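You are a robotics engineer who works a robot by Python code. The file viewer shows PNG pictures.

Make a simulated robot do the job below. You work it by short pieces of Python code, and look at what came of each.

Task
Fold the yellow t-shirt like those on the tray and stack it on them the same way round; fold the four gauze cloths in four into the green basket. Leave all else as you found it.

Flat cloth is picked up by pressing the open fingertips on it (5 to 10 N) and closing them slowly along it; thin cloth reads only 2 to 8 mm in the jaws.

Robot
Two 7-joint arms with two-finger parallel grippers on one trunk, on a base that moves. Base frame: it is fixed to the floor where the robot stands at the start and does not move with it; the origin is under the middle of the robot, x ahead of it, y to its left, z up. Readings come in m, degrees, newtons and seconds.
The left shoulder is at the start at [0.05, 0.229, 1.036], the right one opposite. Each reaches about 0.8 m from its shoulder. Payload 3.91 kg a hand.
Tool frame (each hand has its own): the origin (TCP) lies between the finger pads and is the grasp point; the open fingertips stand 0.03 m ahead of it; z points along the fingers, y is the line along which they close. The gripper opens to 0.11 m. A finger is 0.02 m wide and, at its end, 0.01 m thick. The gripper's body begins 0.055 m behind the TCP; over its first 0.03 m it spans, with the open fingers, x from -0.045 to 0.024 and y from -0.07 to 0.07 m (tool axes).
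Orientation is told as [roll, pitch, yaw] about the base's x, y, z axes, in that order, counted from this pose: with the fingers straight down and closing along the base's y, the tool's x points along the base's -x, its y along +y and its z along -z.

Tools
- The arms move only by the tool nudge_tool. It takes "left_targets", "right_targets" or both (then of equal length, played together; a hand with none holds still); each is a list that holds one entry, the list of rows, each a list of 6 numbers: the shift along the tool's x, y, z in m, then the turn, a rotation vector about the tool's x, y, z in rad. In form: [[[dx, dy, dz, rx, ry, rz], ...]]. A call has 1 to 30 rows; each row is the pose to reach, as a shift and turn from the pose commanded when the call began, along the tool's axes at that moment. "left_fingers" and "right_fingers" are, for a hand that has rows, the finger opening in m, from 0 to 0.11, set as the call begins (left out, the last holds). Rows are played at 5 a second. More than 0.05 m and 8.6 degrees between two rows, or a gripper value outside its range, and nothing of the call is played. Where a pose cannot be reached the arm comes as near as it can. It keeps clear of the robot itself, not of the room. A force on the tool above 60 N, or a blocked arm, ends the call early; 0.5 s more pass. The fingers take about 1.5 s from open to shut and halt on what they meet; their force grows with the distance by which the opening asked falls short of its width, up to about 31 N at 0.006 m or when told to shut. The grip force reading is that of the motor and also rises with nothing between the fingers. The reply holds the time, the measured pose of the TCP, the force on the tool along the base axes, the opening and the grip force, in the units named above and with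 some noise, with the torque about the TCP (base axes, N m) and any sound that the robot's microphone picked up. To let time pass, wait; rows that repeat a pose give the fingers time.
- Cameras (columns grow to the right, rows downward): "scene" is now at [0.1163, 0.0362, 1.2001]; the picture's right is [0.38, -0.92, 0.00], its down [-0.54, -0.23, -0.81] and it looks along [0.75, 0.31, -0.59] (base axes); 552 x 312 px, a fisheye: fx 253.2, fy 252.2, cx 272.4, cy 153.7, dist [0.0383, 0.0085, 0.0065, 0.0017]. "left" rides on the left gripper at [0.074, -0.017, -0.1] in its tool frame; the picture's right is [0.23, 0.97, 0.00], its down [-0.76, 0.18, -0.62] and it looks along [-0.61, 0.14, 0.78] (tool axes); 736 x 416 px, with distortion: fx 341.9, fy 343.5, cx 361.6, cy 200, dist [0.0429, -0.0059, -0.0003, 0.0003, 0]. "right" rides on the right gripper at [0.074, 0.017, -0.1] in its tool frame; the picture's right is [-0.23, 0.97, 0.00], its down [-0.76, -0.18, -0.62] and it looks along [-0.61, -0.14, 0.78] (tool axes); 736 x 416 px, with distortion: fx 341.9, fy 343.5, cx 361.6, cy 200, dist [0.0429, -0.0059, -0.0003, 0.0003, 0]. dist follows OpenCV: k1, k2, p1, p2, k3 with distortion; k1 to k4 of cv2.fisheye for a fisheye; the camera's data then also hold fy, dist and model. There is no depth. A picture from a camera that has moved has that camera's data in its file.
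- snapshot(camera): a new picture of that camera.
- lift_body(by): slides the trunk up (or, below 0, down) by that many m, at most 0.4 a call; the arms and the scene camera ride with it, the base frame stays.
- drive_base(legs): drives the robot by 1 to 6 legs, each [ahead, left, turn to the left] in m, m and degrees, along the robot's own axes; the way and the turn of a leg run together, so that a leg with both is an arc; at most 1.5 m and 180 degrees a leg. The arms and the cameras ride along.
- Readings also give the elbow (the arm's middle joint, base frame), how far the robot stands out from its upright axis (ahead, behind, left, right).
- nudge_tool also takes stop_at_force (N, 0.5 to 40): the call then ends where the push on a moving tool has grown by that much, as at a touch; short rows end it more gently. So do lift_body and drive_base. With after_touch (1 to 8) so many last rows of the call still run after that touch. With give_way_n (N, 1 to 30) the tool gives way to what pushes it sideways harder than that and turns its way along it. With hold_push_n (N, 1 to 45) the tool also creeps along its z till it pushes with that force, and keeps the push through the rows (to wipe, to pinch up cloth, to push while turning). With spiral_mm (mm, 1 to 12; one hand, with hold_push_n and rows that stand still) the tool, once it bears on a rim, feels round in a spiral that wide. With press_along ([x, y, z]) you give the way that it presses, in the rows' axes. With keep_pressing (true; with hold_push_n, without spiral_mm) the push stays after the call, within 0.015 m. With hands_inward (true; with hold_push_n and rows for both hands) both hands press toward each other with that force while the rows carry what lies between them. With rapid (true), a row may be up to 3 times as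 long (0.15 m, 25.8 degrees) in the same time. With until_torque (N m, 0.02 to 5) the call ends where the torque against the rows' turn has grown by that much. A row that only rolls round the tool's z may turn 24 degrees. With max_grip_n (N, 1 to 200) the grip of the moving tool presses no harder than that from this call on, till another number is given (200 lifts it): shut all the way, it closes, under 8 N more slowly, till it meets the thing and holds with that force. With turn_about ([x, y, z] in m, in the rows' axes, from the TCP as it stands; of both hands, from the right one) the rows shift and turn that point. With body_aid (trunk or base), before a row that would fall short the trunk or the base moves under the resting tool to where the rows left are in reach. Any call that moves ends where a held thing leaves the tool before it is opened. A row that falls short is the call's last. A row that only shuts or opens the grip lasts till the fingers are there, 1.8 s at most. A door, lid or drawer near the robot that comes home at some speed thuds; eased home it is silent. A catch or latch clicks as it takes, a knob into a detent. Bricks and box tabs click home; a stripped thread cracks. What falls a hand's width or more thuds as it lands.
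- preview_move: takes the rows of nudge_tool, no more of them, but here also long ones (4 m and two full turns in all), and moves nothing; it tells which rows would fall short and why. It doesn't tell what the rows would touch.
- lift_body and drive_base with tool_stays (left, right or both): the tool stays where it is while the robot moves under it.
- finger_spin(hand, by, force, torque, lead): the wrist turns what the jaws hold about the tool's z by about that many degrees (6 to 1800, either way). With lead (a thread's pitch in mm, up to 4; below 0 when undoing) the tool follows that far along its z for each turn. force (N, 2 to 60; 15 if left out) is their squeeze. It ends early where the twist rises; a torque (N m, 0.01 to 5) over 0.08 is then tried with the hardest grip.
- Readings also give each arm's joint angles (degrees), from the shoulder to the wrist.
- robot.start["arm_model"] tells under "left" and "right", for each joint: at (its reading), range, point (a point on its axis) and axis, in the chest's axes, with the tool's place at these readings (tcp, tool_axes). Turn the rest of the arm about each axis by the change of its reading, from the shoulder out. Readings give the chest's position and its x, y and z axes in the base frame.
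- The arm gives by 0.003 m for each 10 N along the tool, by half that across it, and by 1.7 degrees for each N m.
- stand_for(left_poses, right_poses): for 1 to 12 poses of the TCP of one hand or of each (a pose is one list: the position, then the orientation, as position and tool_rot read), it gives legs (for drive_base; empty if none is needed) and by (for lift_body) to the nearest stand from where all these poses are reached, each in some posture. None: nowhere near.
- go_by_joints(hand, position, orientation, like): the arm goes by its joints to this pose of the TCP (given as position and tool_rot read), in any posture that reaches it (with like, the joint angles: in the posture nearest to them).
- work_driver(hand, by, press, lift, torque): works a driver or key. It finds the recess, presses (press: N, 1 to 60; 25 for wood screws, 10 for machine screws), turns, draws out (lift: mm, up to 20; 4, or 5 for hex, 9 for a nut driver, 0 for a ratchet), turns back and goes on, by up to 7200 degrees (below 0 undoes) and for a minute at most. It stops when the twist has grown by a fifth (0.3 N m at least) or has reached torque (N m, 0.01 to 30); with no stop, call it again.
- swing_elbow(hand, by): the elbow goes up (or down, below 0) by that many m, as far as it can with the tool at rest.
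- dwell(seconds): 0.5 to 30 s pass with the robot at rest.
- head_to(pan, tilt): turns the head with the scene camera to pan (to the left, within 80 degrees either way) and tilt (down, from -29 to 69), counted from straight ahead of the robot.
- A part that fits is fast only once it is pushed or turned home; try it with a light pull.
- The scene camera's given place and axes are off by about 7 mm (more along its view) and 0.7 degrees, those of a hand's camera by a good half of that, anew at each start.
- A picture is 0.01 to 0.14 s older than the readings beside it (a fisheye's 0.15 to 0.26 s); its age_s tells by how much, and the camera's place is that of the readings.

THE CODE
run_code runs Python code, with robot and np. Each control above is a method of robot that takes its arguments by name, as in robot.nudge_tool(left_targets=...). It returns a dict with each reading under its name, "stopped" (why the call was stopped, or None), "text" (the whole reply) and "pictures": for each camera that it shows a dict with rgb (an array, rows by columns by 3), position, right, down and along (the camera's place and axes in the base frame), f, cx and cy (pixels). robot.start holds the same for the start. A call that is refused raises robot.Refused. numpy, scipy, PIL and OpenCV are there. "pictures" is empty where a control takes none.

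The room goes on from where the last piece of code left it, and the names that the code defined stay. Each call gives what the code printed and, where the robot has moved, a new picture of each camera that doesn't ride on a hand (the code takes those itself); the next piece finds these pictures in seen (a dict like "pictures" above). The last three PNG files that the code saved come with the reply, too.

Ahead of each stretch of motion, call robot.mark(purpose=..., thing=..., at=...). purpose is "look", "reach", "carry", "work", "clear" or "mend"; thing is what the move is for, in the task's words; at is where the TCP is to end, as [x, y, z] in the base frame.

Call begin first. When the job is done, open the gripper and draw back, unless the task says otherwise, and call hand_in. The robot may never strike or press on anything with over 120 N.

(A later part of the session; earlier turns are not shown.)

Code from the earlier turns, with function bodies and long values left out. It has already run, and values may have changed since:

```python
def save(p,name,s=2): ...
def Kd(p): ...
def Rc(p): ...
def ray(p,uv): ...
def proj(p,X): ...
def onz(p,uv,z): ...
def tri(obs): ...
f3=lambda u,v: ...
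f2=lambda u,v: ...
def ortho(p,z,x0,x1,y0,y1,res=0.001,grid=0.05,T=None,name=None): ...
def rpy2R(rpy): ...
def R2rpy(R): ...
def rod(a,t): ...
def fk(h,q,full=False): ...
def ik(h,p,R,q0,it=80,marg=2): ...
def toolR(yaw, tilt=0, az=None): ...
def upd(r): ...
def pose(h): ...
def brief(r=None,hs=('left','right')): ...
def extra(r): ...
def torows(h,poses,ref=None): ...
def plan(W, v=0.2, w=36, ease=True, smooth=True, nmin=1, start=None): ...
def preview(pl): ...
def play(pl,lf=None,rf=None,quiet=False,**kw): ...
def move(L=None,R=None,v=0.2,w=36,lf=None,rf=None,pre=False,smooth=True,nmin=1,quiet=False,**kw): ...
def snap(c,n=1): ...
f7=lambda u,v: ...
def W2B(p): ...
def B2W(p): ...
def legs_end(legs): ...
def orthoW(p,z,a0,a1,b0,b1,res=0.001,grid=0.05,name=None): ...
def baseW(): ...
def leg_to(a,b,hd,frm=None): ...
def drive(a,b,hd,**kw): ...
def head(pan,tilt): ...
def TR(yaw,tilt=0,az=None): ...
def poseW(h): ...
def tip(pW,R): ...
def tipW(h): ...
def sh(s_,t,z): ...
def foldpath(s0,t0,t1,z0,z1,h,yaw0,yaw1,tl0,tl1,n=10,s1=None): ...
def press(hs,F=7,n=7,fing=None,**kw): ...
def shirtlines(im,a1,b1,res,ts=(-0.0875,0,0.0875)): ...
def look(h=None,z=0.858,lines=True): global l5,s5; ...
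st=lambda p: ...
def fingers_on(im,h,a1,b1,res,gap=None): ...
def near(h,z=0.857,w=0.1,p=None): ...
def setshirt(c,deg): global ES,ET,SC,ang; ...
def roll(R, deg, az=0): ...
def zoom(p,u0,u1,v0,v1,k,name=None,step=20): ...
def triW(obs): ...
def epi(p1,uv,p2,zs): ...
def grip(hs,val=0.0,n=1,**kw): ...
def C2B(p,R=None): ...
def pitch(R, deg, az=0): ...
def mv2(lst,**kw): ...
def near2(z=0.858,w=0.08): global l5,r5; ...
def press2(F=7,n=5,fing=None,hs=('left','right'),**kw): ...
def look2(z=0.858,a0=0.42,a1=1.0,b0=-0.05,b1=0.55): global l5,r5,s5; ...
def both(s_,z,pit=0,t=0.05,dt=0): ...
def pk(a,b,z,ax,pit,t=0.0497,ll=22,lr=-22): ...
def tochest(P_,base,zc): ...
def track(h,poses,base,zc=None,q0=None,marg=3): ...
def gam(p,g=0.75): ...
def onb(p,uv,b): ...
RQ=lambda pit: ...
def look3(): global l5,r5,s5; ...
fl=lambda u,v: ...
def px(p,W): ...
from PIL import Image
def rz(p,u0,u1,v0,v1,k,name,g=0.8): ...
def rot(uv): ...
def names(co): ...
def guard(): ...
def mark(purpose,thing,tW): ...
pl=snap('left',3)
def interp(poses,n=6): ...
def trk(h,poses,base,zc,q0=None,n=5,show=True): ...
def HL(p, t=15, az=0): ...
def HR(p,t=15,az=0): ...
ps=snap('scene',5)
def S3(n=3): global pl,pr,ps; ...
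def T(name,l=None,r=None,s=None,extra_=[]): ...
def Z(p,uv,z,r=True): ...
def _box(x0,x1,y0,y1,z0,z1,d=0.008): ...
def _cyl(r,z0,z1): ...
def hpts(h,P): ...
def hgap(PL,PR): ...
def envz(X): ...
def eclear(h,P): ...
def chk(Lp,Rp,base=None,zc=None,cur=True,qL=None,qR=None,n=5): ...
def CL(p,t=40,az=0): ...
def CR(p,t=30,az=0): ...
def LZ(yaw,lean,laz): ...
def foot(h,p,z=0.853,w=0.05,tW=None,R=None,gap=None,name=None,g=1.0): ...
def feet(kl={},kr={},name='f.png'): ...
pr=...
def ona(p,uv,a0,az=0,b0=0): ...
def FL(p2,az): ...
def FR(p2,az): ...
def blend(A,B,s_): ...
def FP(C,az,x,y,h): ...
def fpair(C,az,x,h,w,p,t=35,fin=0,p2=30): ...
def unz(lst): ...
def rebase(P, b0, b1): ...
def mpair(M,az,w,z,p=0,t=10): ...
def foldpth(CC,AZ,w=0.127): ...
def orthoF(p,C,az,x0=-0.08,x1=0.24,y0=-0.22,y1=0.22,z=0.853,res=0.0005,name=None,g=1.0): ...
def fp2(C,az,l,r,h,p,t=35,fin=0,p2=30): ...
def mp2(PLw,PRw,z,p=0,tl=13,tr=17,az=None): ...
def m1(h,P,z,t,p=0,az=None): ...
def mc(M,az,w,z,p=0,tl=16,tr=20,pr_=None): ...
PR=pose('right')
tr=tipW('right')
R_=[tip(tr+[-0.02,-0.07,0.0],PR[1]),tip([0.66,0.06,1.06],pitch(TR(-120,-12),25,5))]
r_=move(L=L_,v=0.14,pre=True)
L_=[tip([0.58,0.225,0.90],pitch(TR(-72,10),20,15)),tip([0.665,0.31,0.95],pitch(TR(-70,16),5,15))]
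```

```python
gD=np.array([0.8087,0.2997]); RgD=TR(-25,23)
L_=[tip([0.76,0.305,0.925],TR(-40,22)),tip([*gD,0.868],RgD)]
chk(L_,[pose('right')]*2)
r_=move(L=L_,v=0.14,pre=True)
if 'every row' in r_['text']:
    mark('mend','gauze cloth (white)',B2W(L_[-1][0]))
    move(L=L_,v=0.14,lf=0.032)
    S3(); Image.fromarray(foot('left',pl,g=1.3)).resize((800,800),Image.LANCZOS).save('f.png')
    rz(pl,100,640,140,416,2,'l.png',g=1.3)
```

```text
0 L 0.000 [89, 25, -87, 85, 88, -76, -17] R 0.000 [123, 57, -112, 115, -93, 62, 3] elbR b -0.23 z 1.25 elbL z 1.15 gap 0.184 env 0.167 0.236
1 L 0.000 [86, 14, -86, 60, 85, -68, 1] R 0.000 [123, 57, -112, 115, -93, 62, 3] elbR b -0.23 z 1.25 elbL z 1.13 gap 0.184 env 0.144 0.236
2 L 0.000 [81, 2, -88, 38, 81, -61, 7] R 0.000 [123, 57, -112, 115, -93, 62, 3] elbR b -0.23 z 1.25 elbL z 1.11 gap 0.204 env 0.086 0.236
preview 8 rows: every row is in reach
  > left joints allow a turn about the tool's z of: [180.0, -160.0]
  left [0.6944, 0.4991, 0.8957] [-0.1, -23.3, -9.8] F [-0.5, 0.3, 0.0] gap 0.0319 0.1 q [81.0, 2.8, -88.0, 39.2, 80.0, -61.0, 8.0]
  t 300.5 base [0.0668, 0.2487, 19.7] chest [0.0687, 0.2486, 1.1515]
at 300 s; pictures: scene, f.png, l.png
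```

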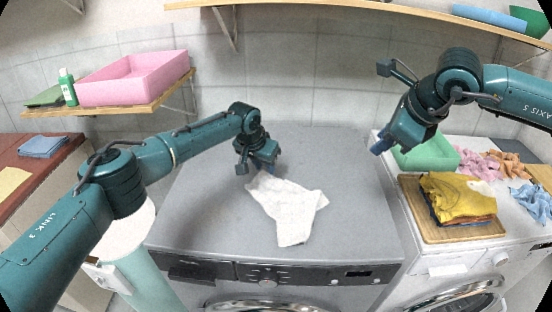

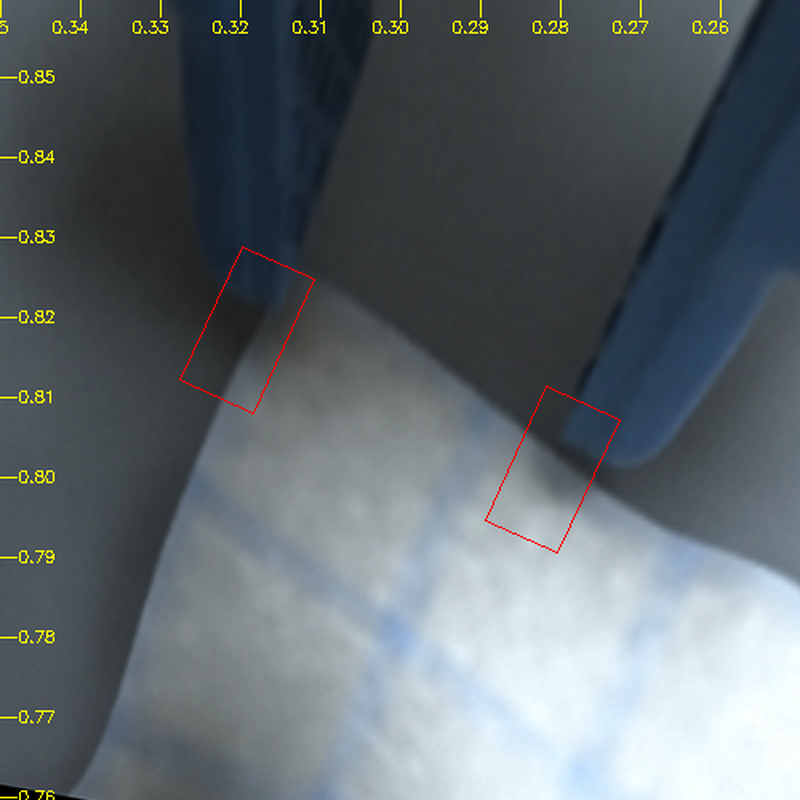

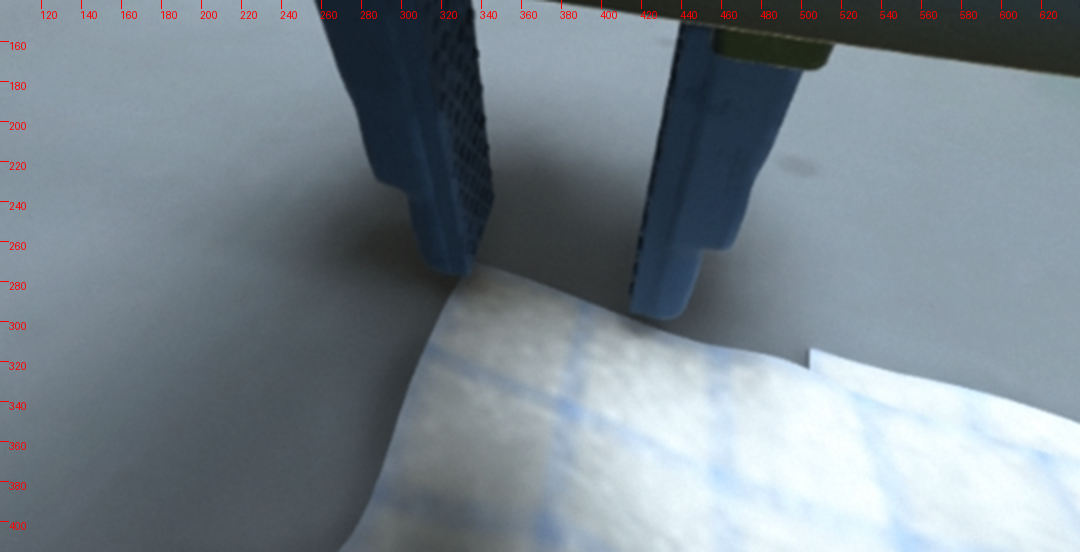

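```python
gD=np.array([0.8055,0.2968])
move(L=[tip([*gD,0.858],RgD)],v=0.05,quiet=True)
press('left',7,4)
press('left',7,2,fing=0.0,max_grip_n=7.5)
S3(); rz(pl,200,560,160,416,3,'l.png',g=1.1)
```

```text
> left joints allow a turn about the tool's z of: [180.0, -160.0]
  > left_mean force: [-0.85, 0.34, 2.45]
  > right_mean force: [0.28, 0.18, -0.15]
  > left joints allow a turn about the tool's z of: [180.0, -160.0]
  left tip [0.8051 0.2968 0.8543] F [-1.6, 0.5, 6.8] gap 0.0319 0.0 t 302.2
  > left_mean force: [-1.08, -0.12, 7.36]
  > right_mean force: [0.36, 0.04, -0.26]
  > left joints allow a turn about the tool's z of: [180.0, -160.0]
  left tip [0.8057 0.2964 0.8539] F [-1.0, -0.4, 7.7] gap 0.0023 7.3 t 305.2
at 305 s; pictures: scene, l.png
```

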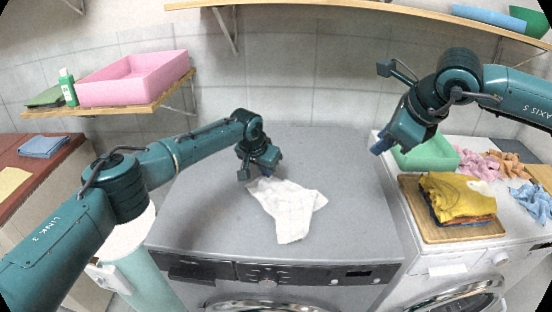

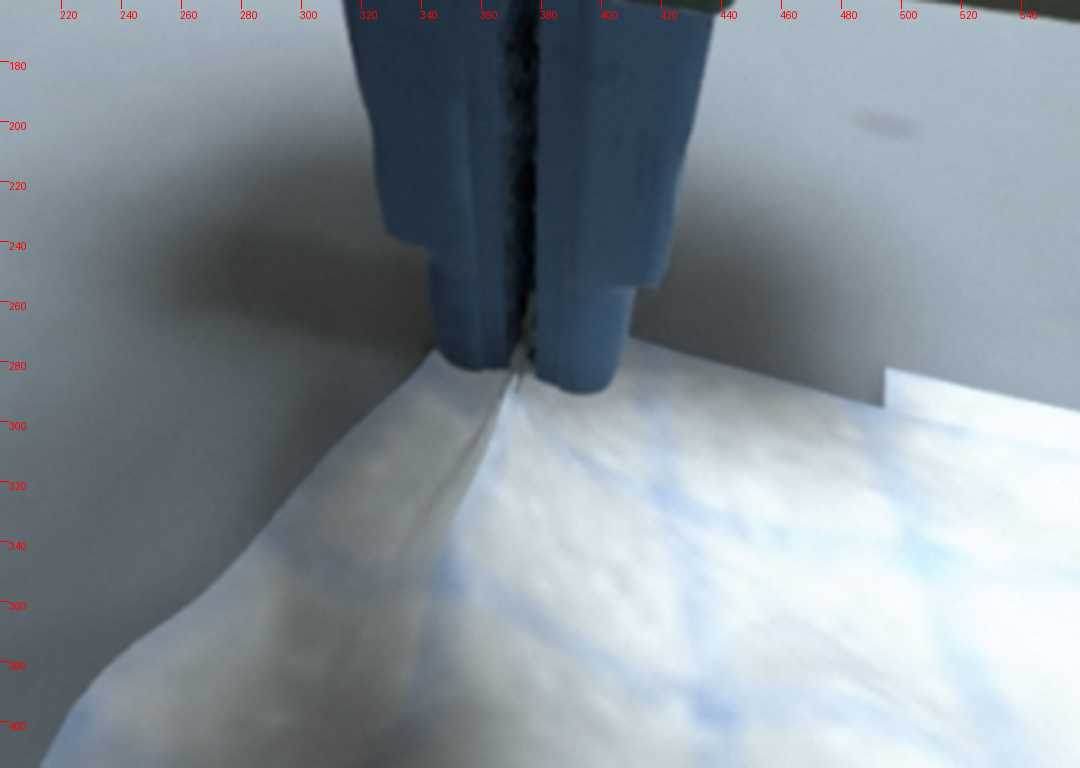

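```python
L_=[tip([0.795,0.30,0.93],TR(-20,24)),tip([0.76,0.30,1.08],LZ(15,30,-25)),tip([0.73,0.30,1.21],LZ(50,42,-28)),tip([0.72,0.30,1.305],LZ(65,55,-28))]
chk(L_,[pose('right')]*4)
r_=move(L=L_,v=0.18,pre=True)
if 'every row' in r_['text']:
    mark('mend','gauze cloth (white)',B2W(L_[-1][0]))
    move(L=L_,v=0.18,lf=0.0,max_grip_n=14)
    S3()
    rz(pl,0,736,100,416,2,'l.png',g=1.2); zoom(ps,180,360,0,220,5,'s.png')
```

```text
0 L 0.000 [79, 2, -88, 38, 79, -60, 7] R 0.000 [123, 57, -112, 115, -93, 62, 2] elbR b -0.23 z 1.25 elbL z 1.10 gap 0.210 env 0.071 0.237
1 L 0.000 [87, 8, -87, 51, 78, -67, 21] R 0.000 [123, 57, -112, 115, -93, 62, 2] elbR b -0.23 z 1.25 elbL z 1.10 gap 0.178 env 0.086 0.237
2 L 0.000 [98, 16, -80, 68, 81, -77, 63] R 0.000 [123, 57, -112, 115, -93, 62, 2] elbR b -0.23 z 1.25 elbL z 1.15 gap 0.142 env 0.171 0.237
3 L 0.000 [105, 22, -71, 77, 81, -79, 103] R 0.000 [123, 57, -112, 115, -93, 62, 2] elbR b -0.23 z 1.25 elbL z 1.20 gap 0.126 env 0.290 0.237
4 L 0.000 [110, 24, -66, 79, 79, -75, 120] R 0.000 [123, 57, -112, 115, -93, 62, 2] elbR b -0.23 z 1.25 elbL z 1.24 gap 0.157 env 0.387 0.237
preview 17 rows: every row is in reach
  > left joints allow a turn about the tool's z of: [290.0, -50.0]
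  left [0.5975, 0.4785, 1.3183] [-54.4, 2.4, 78.9] F [-0.4, 0.2, -0.1] gap 0.002 15.0 q [109.4, 23.5, -65.5, 79.9, 77.9, -75.7, 120.2]
  t 309.0 base [0.0668, 0.2487, 19.7] chest [0.069, 0.2486, 1.1525]
at 310 s; pictures: scene, l.png, s.png
```

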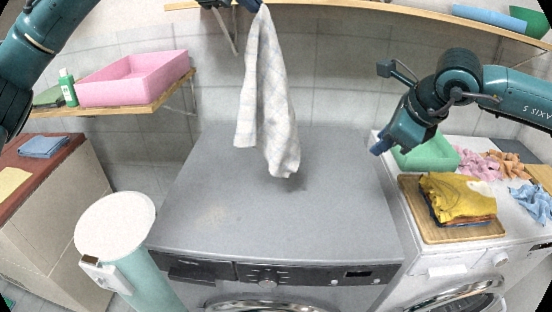

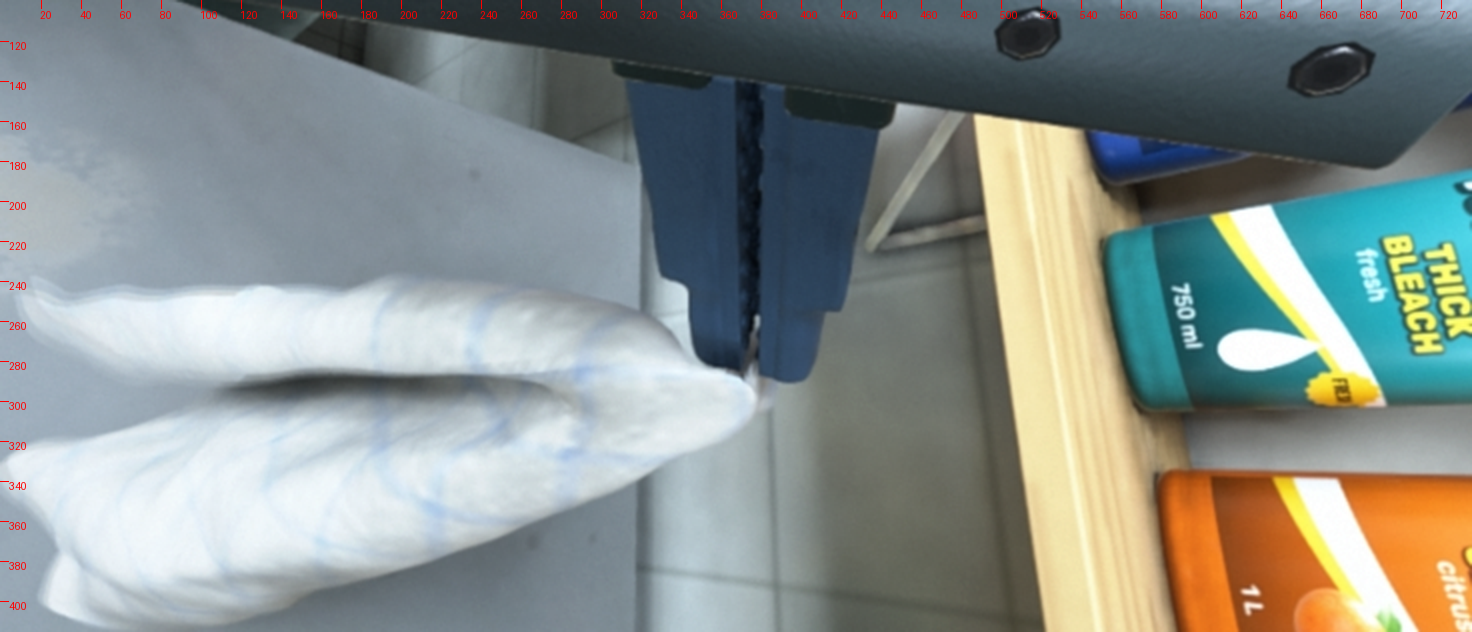

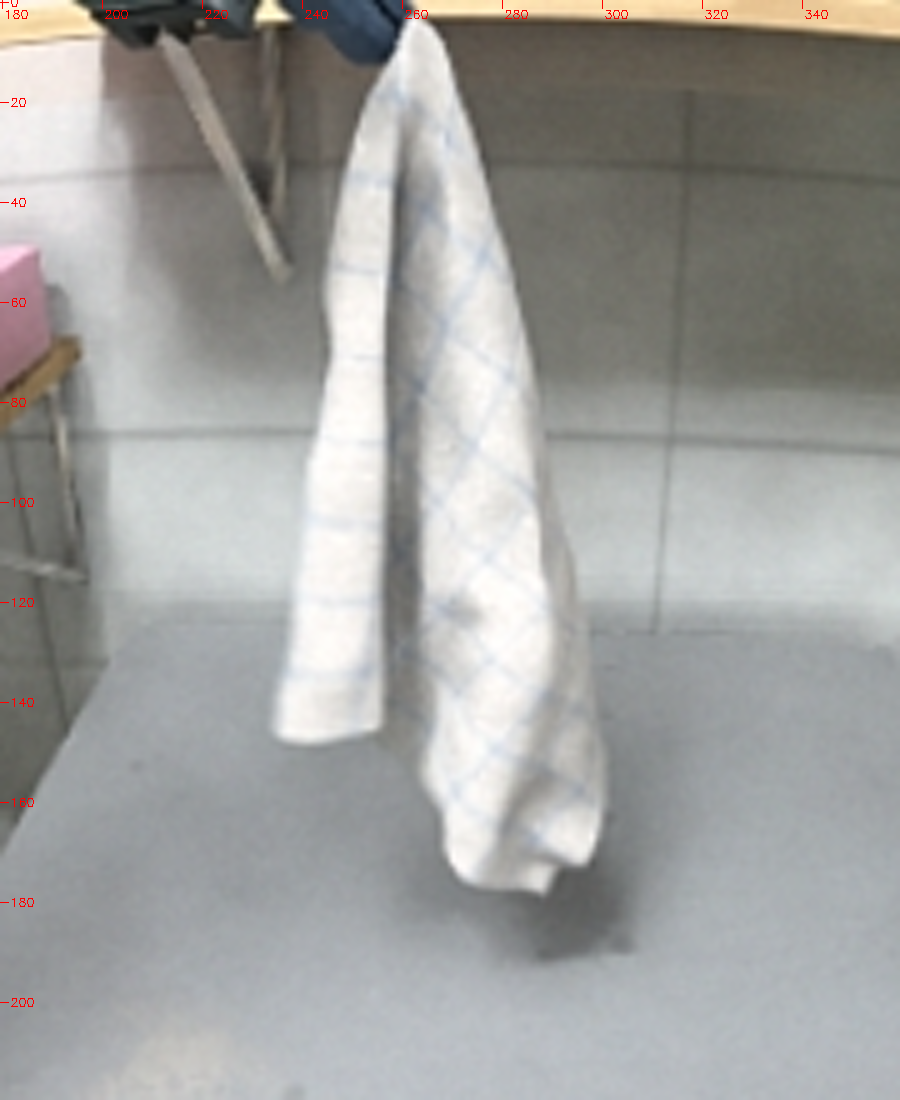

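```python
L_=[tip([0.70,0.305,1.295],LZ(0,42,-35)),tip([0.68,0.31,1.285],LZ(-95,35,-45))]
R_=[tip([0.64,0.07,1.04],pitch(TR(-105,-25),22,5)),tip([0.62,0.10,1.03],pitch(TR(-85,-40),25,5))]
chk(L_,R_)
r_=move(L=L_,R=R_,v=0.18,w=40,pre=True)
if 'every row' in r_['text']:
    mark('mend','gauze cloth (white)',B2W(L_[-1][0]))
    move(L=L_,R=R_,v=0.18,w=40,rf=0.05)
    import time; time.sleep(1.5)
    S3(2)
    rz(pl,0,736,100,416,2,'l.png',g=1.2); zoom(ps,200,380,0,220,5,'s.png')
```

```text
0 L 0.000 [109, 23, -66, 79, 78, -76, 120] R 0.000 [123, 57, -112, 115, -93, 62, 3] elbR b -0.23 z 1.25 elbL z 1.26 gap 0.194 env 0.441 0.237
1 L 0.000 [113, 20, -66, 69, 90, -86, 49] R 0.000 [118, 65, -111, 117, -86, 51, -22] elbR b -0.26 z 1.22 elbL z 1.26 gap 0.202 env 0.443 0.208
2 L 0.000 [113, 19, -64, 65, 96, -94, -47] R 0.000 [108, 67, -106, 113, -65, 45, -62] elbR b -0.27 z 1.19 elbL z 1.27 gap 0.244 env 0.462 0.182
preview 21 rows: every row is in reach
  > left joints allow a turn about the tool's z of: [120.0, -220.0]
  > right joints allow a turn about the tool's z of: [250.0, -110.0]
  left [0.5632, 0.4826, 1.3089] [28.3, -21.7, -85.7] F [-0.3, 0.2, 0.0] gap 0.002 15.2 q [111.8, 19.1, -62.5, 65.9, 94.7, -94.3, -46.2]
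  right [0.5711, 0.234, 1.0506] [31.4, 35.6, -50.7] F [0.1, -0.5, -0.8] gap 0.0496 0.2 q [109.1, 66.9, -107.1, 114.1, -65.1, 44.2, -61.4]
  t 316.8 base [0.0668, 0.2487, 19.7] chest [0.069, 0.2488, 1.153]
at 319 s; pictures: scene, l.png, s.png
```

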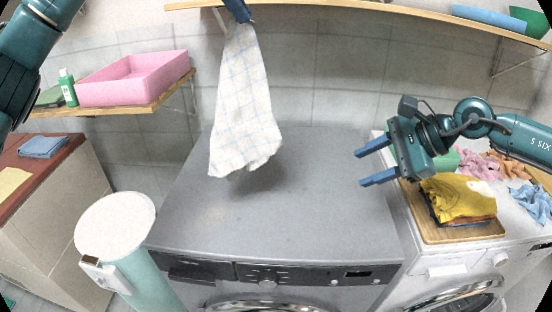

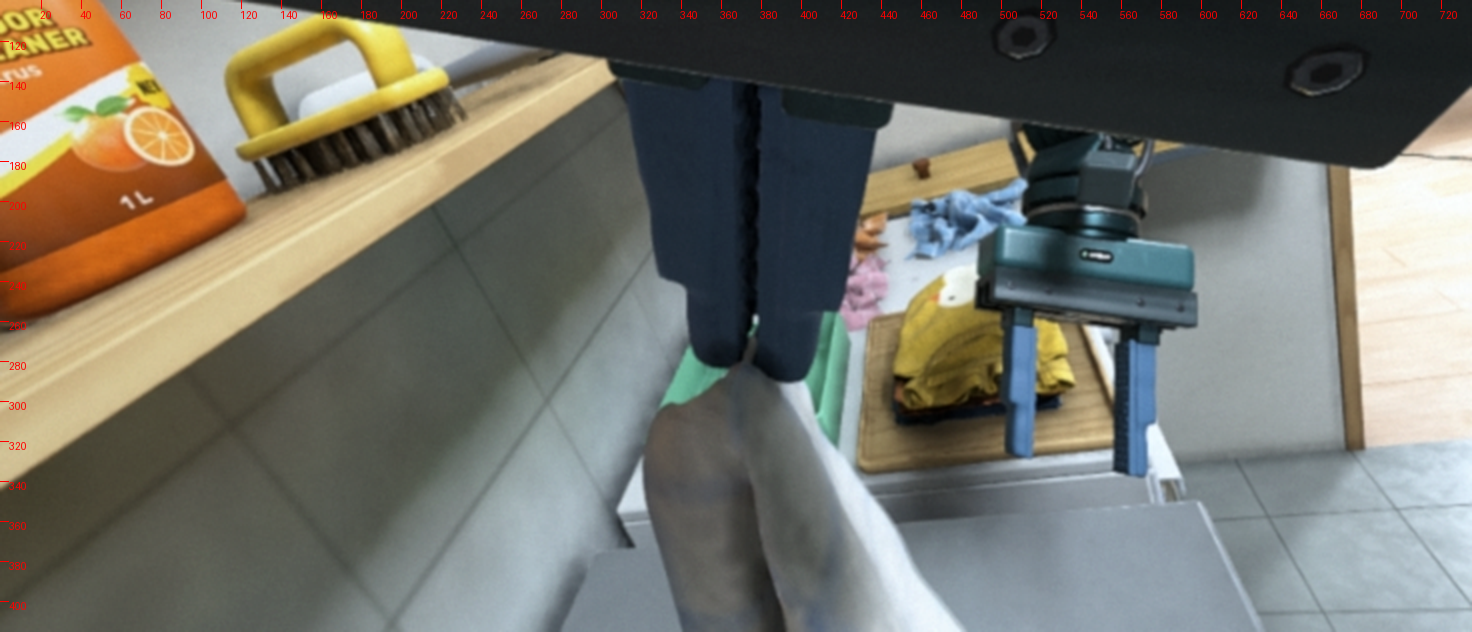

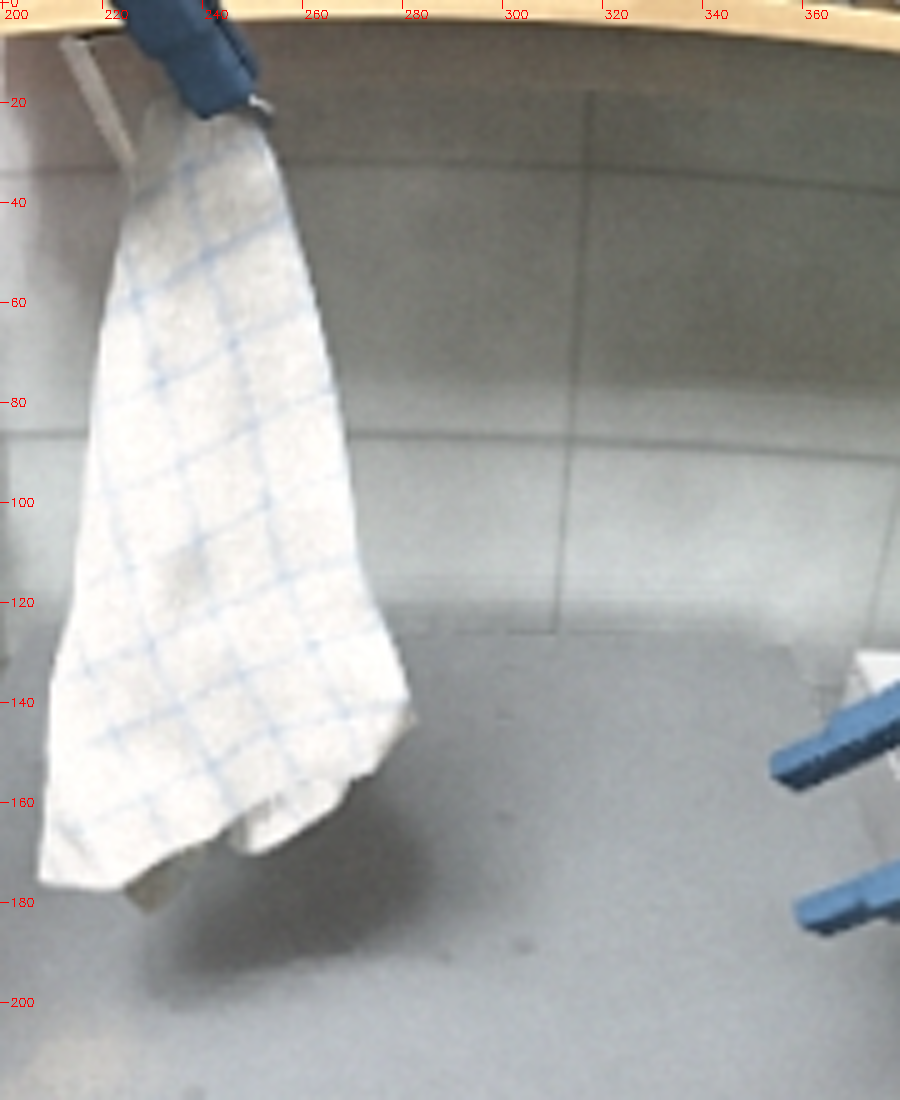

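```python
for a0 in (0.66,0.70,0.74): 
    x_=ona(ps,(282,141),a0); print(x_,np.linalg.norm(x_-tipW('left')))
RA=pitch(TR(-90,-72),0,0)
R_=[tip([0.70,0.165,1.045],RA)]
chk([pose('left')],R_)
r_=move(R=R_,v=0.14,pre=True)
if 'every row' in r_['text']:
    mark('mend','gauze cloth (white)',B2W(R_[-1][0]))
    move(R=R_,v=0.14)
    S3(2)
    rz(pr,100,640,140,416,2,'r.png',g=1.2); zoom(ps,220,360,90,200,8,'s.png')
```

```text
[0.66   0.2489 1.0627] 0.23089345191175395
[0.7    0.2505 1.0376] 0.2547882092126904
[0.74   0.252  1.0124] 0.2845958323950985
0 L 0.000 [112, 19, -63, 65, 95, -94, -47] R 0.000 [109, 67, -107, 114, -65, 44, -62] elbR b -0.27 z 1.19 elbL z 1.27 gap 0.256 env 0.463 0.182
1 L 0.000 [112, 19, -63, 65, 95, -94, -47] R 0.000 [87, 47, -92, 76, -19, 56, -84] elbR b -0.25 z 1.14 elbL z 1.27 gap 0.260 env 0.463 0.177
preview 7 rows: every row is in reach
  > right joints allow a turn about the tool's z of: [280.0, -100.0]
  right [0.6414, 0.3113, 1.0544] [-0.9, 72.1, -76.0] F [0.0, 0.0, -0.8] gap 0.0496 0.0 q [85.4, 47.2, -90.0, 76.4, -21.0, 56.5, -82.6]
  t 321.2 base [0.0668, 0.2487, 19.7] chest [0.069, 0.2488, 1.153]
at 321 s; pictures: scene, r.png, s.png
```

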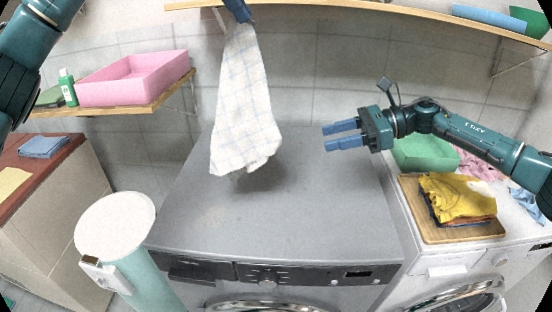

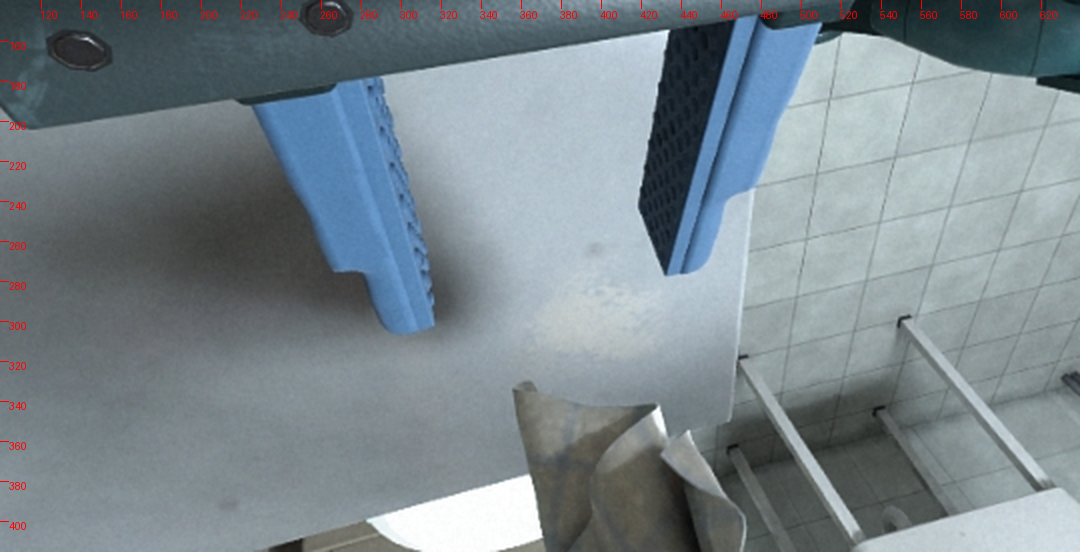

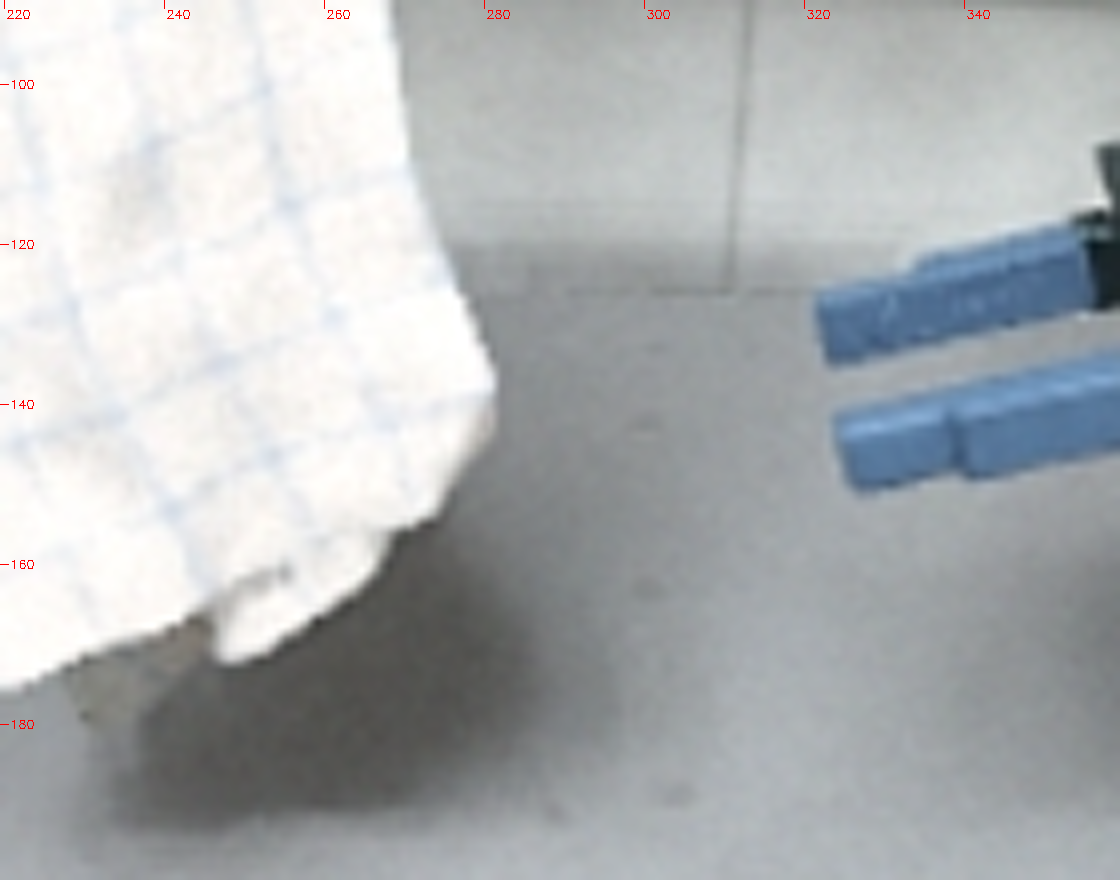

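```python
rz(pr,340,500,310,416,7,'r.png',g=0.8)
T('edge L1',r=(472,405),s=(281.3,137.5))
T('edge',r=(462,383),s=(281,140))
T('tip',r=(430,367),s=(280.5,143))
T('bot',r=(443,355),s=(274,153))
T('flute2',r=(428,342),s=(266,160))
T('flute3',r=(360,331),s=(266,160))
print(tipW('right'))
```

```text
edge L1 [0.6577 0.2503 1.0718] [0.0001, 0.0001]
edge [0.6594 0.2496 1.0626] [0.0026, 0.0026]
tip [0.6722 0.2512 1.0481] [0.0022, 0.0022]
bot [0.6578 0.2633 1.0344] [0.0012, 0.0012]
flute2 [0.66   0.279  1.0136] [0.0022, 0.0022]
flute3 [0.7037 0.2853 0.9836] [0.0002, 0.0002]
[0.6996 0.1657 1.0452]
at 321 s; pictures: r.png
```

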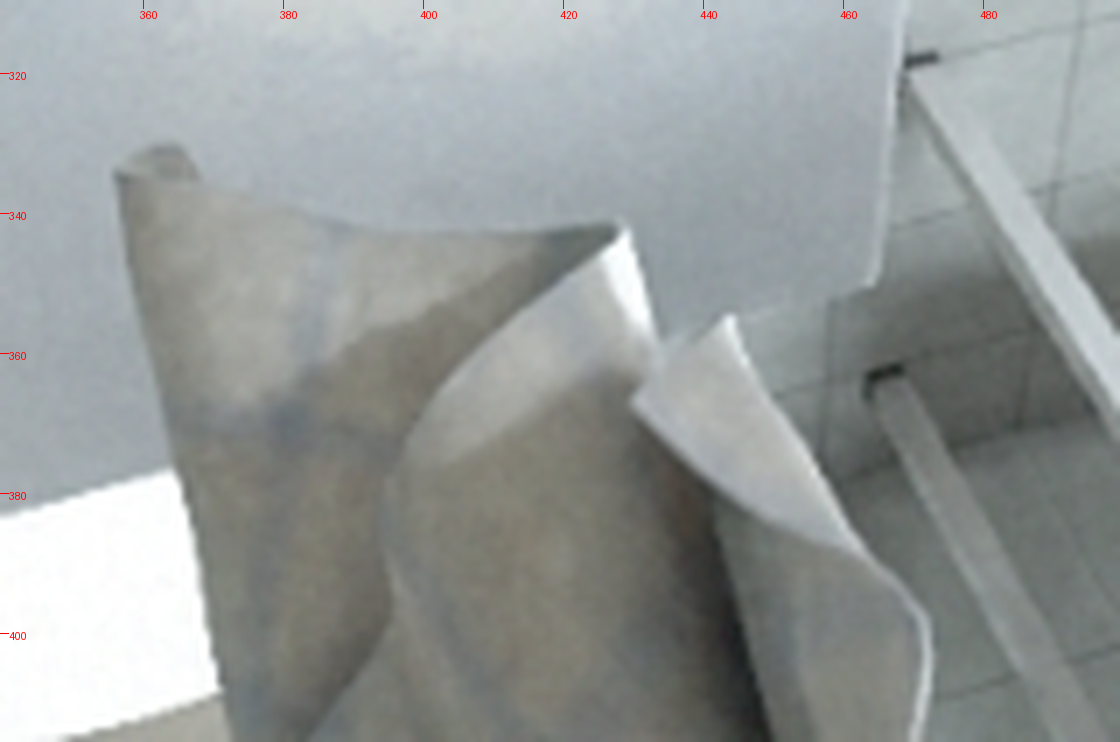

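```python
RA=TR(-67,-76)
R_=[tip([0.678,0.222,1.064],RA),tip([0.660,0.265,1.054],RA)]
chk([pose('left')]*2,R_)
r_=move(R=R_,v=0.08,pre=True)
if 'every row' in r_['text']:
    mark('mend','gauze cloth (white)',B2W(R_[-1][0]))
    move(R=R_,v=0.08,rf=0.04)
    S3(2)
    rz(pr,220,540,180,416,4,'r.png',g=0.9); zoom(ps,220,360,90,200,8,'s.png')
```

```text
0 L 0.000 [112, 19, -62, 65, 95, -94, -47] R 0.000 [85, 47, -90, 76, -21, 57, -83] elbR b -0.19 z 1.13 elbL z 1.27 gap 0.296 env 0.464 0.177
1 L 0.000 [112, 19, -62, 65, 95, -94, -47] R 0.000 [85, 28, -87, 52, -17, 83, -91] elbR b -0.18 z 1.13 elbL z 1.27 gap 0.256 env 0.464 0.180
2 L 0.000 [112, 19, -62, 65, 95, -94, -47] R 0.000 [84, 26, -88, 58, -18, 76, -90] elbR b -0.10 z 1.12 elbL z 1.27 gap 0.231 env 0.464 0.180
preview 8 rows: every row is in reach
  > right joints allow a turn about the tool's z of: [290.0, -90.0]
  right [0.5881, 0.4011, 1.0607] [1.1, 75.9, -51.2] F [0.4, -0.4, -0.8] gap 0.0397 0.0 q [84.6, 26.9, -88.6, 59.5, -17.3, 74.9, -90.0]
  t 323.1 base [0.0668, 0.2487, 19.7] chest [0.0689, 0.2487, 1.1523]
at 323 s; pictures: scene, r.png, s.png
```

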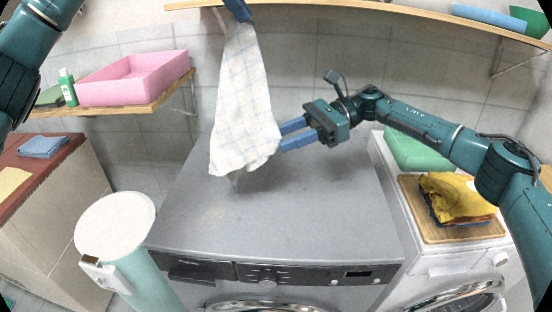

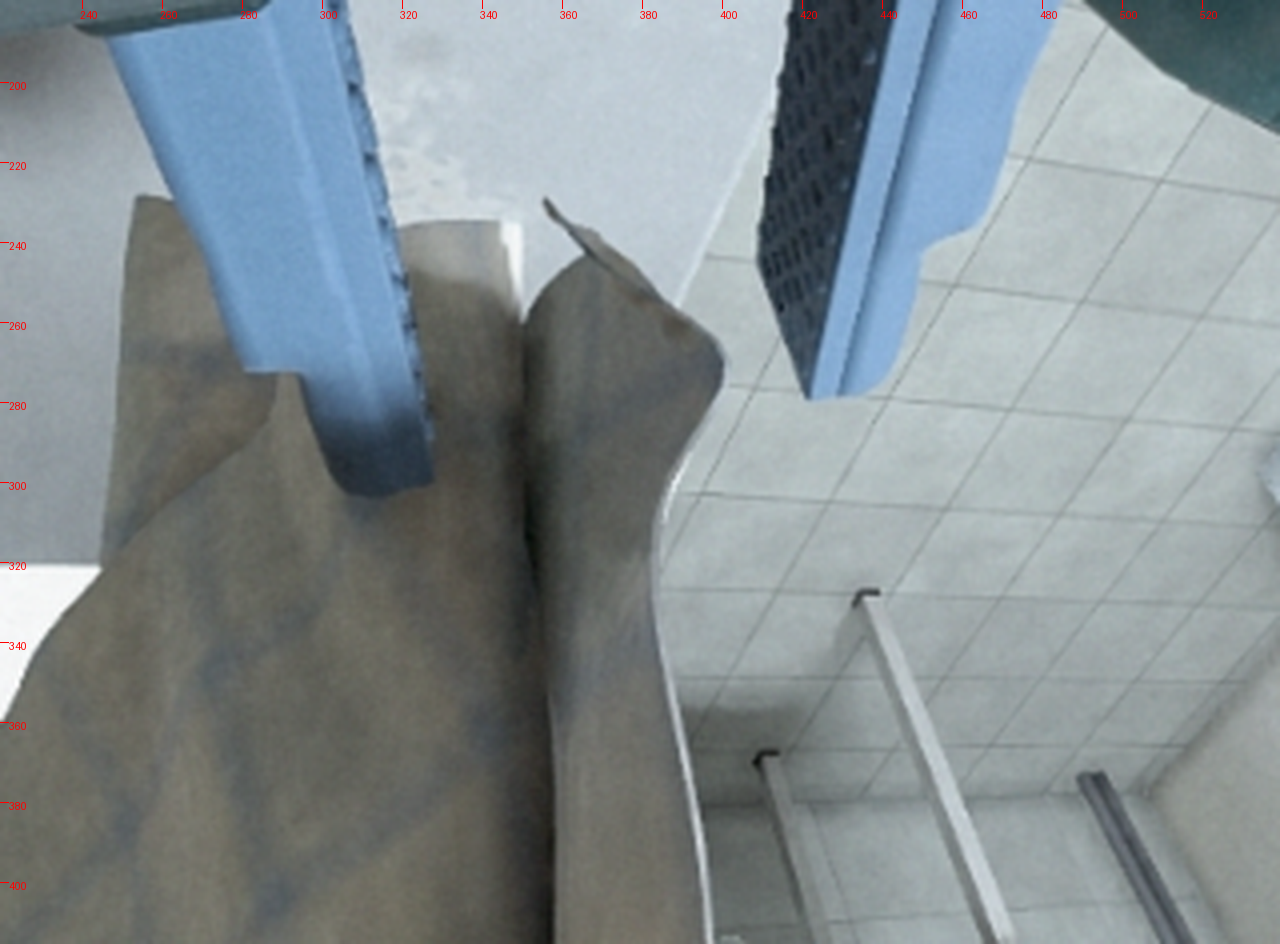

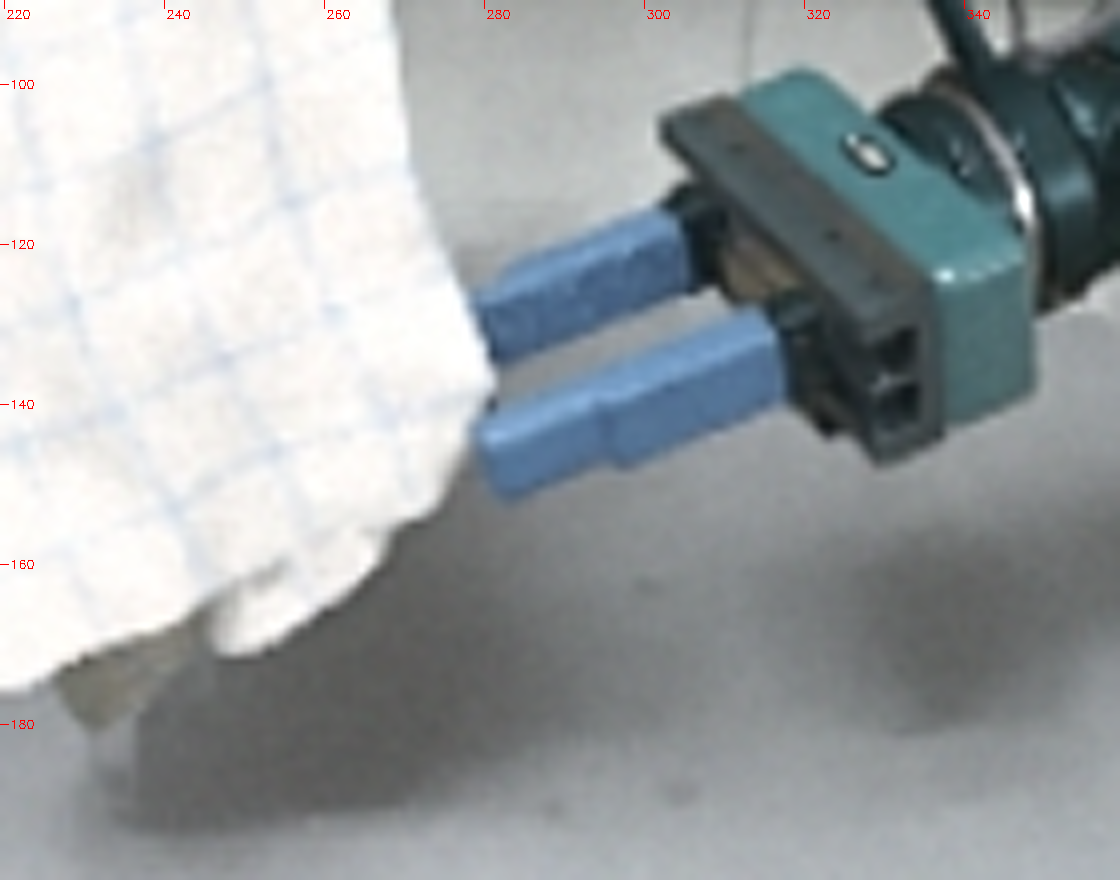

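```python
P_=pose('right')
def totool(h,W): 
    P_=pose(h); return P_[1].T@(W2B(np.array(W))-P_[0])
for nm,W in dict(L1=[0.6577,0.2503,1.0718],tip=[0.6722,0.2512,1.0481],bot=[0.6578,0.2633,1.0344],fl2=[0.66,0.279,1.0136]).items():
    uv=np.ravel(proj(pr,W2B(np.array(W)))); print(nm,totool('right',W),rot(uv))
print(proj(ps,P_[0]+P_[1]@np.array([0,0.02,0.03])),proj(ps,P_[0]+P_[1]@np.array([0,-0.02,0.03])))
```

```text
L1 [ 0.0149 -0.0073  0.0137] (np.float64(398.3724735354425), np.float64(272.6703452641704))
tip [-0.0093  0.0063  0.0148] (np.float64(350.8735402030406), np.float64(230.10148986386343))
bot [-0.0185 -0.0023  0.0344] (np.float64(367.02336239947357), np.float64(235.81073637544657))
fl2 [-0.0354  0.0058  0.0527] (np.float64(346.5503560163238), np.float64(233.18123796556114))
[[270.6436 139.283 ]] [[277.2453 150.1295]]
at 323 s; pictures: none, as the robot has not moved
```

```python
grip('right',0.0,1,max_grip_n=14)
S3(2); rz(pr,220,540,180,416,3,'r.png',g=0.9)
AZ=-4; CC=(0.60,0.185)
# left tab: side edge must point right, final yaw -180
def CL2(p,t,az): return pitch(TR(az-90,t),p,az)
L_=[tip([0.675,0.315,1.24],LZ(-100,42,-55)),tip([*FP(CC,AZ,0.0,0.115,0.31)],CL2(15,55,AZ-15))]
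R_=[tip([0.64,0.17,1.10],TR(-80,-50)),tip([*FP(CC,AZ,0.0,-0.115,0.31)],CR(20,18,AZ))]
chk(L_,R_)
```

```text
right tip [0.66   0.2642 1.0533] F [0.6, -0.4, -0.7] gap 0.0017 15.6 t 325.6
0 L 0.000 [112, 19, -62, 65, 95, -94, -47] R 0.000 [85, 27, -89, 59, -17, 75, -90] elbR b -0.10 z 1.13 elbL z 1.27 gap 0.231 env 0.463 0.179
1 L 0.000 [102, 27, -59, 78, 97, -86, -49] R 0.000 [107, 45, -100, 84, -34, 68, -65] elbR b -0.19 z 1.15 elbL z 1.22 gap 0.193 env 0.408 0.197
2 L 0.000 [81, 30, -50, 79, 121, -88, -66] R 0.000 [140, 55, -111, 111, -66, 75, -31] elbR b -0.23 z 1.24 elbL z 1.12 gap 0.189 env 0.285 0.287
at 326 s; pictures: scene, r.png
```

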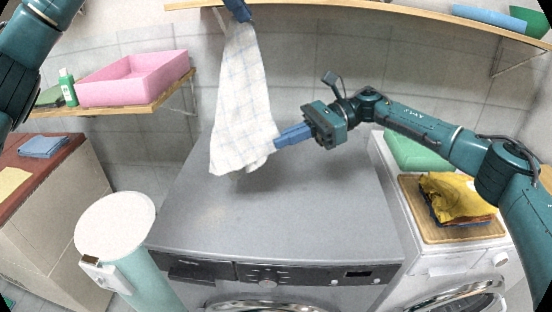

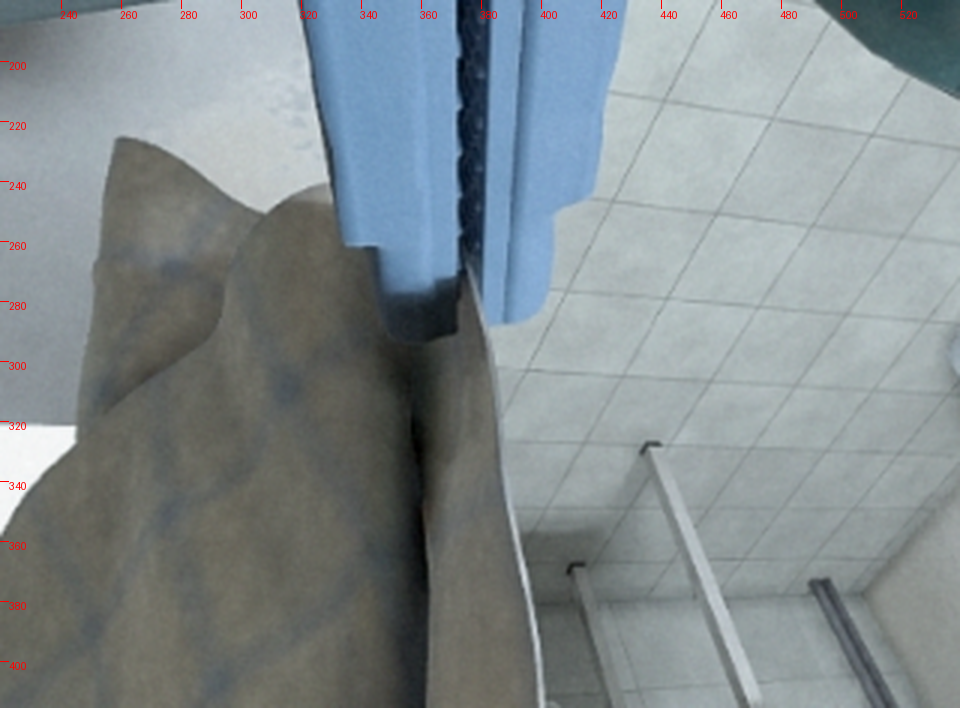

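```python
AZ=0; CC=(0.585,0.165)
L_=[tip([0.665,0.305,1.235],LZ(-100,42,-55)),tip([*FP(CC,AZ,-0.01,0.115,0.305)],CL2(15,50,AZ-15))]
R_=[tip([0.63,0.16,1.10],TR(-80,-50)),tip([*FP(CC,AZ,-0.01,-0.115,0.305)],CR(20,18,AZ))]
chk(L_,R_)
r_=move(L=L_,R=R_,v=0.12,pre=True)
if 'every row' in r_['text']:
    mark('mend','gauze cloth (white)',B2W(R_[-1][0]))
    move(L=L_,R=R_,v=0.12)
    S3(2)
    rz(pl,100,640,140,416,2,'l.png',g=1.2); rz(pr,100,640,140,416,2,'r.png',g=1.2); zoom(ps,180,440,60,290,4,'s.png')
```

```text
0 L 0.000 [112, 19, -62, 65, 95, -94, -47] R 0.000 [85, 27, -89, 59, -17, 75, -90] elbR b -0.10 z 1.13 elbL z 1.27 gap 0.231 env 0.463 0.179
1 L 0.000 [101, 27, -59, 81, 97, -85, -46] R 0.000 [108, 48, -100, 87, -35, 68, -64] elbR b -0.20 z 1.15 elbL z 1.22 gap 0.191 env 0.403 0.197
2 L 0.000 [82, 33, -52, 93, 116, -82, -53] R 0.000 [138, 61, -108, 114, -66, 78, -36] elbR b -0.25 z 1.23 elbL z 1.13 gap 0.187 env 0.293 0.286
preview 12 rows: every row is in reach
  > left joints allow a turn about the tool's z of: [120.0, -250.0]
  > right joints allow a turn about the tool's z of: [220.0, -140.0]
  left [0.4798, 0.4399, 1.1739] [22.8, -47.7, -107.4] F [0.0, -1.5, 0.3] gap 0.002 15.5 q [82.4, 34.1, -53.0, 94.2, 116.5, -80.7, -53.1]
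  right [0.5372, 0.1844, 1.1829] [20.9, 16.9, -69.0] F [-0.1, 1.6, -0.2] gap 0.0017 15.3 q [137.6, 61.4, -107.0, 114.1, -65.9, 78.1, -35.3]
  t 328.5 base [0.0668, 0.2487, 19.7] chest [0.0691, 0.2487, 1.1526]
at 329 s; pictures: scene, l.png, r.png, s.png
```

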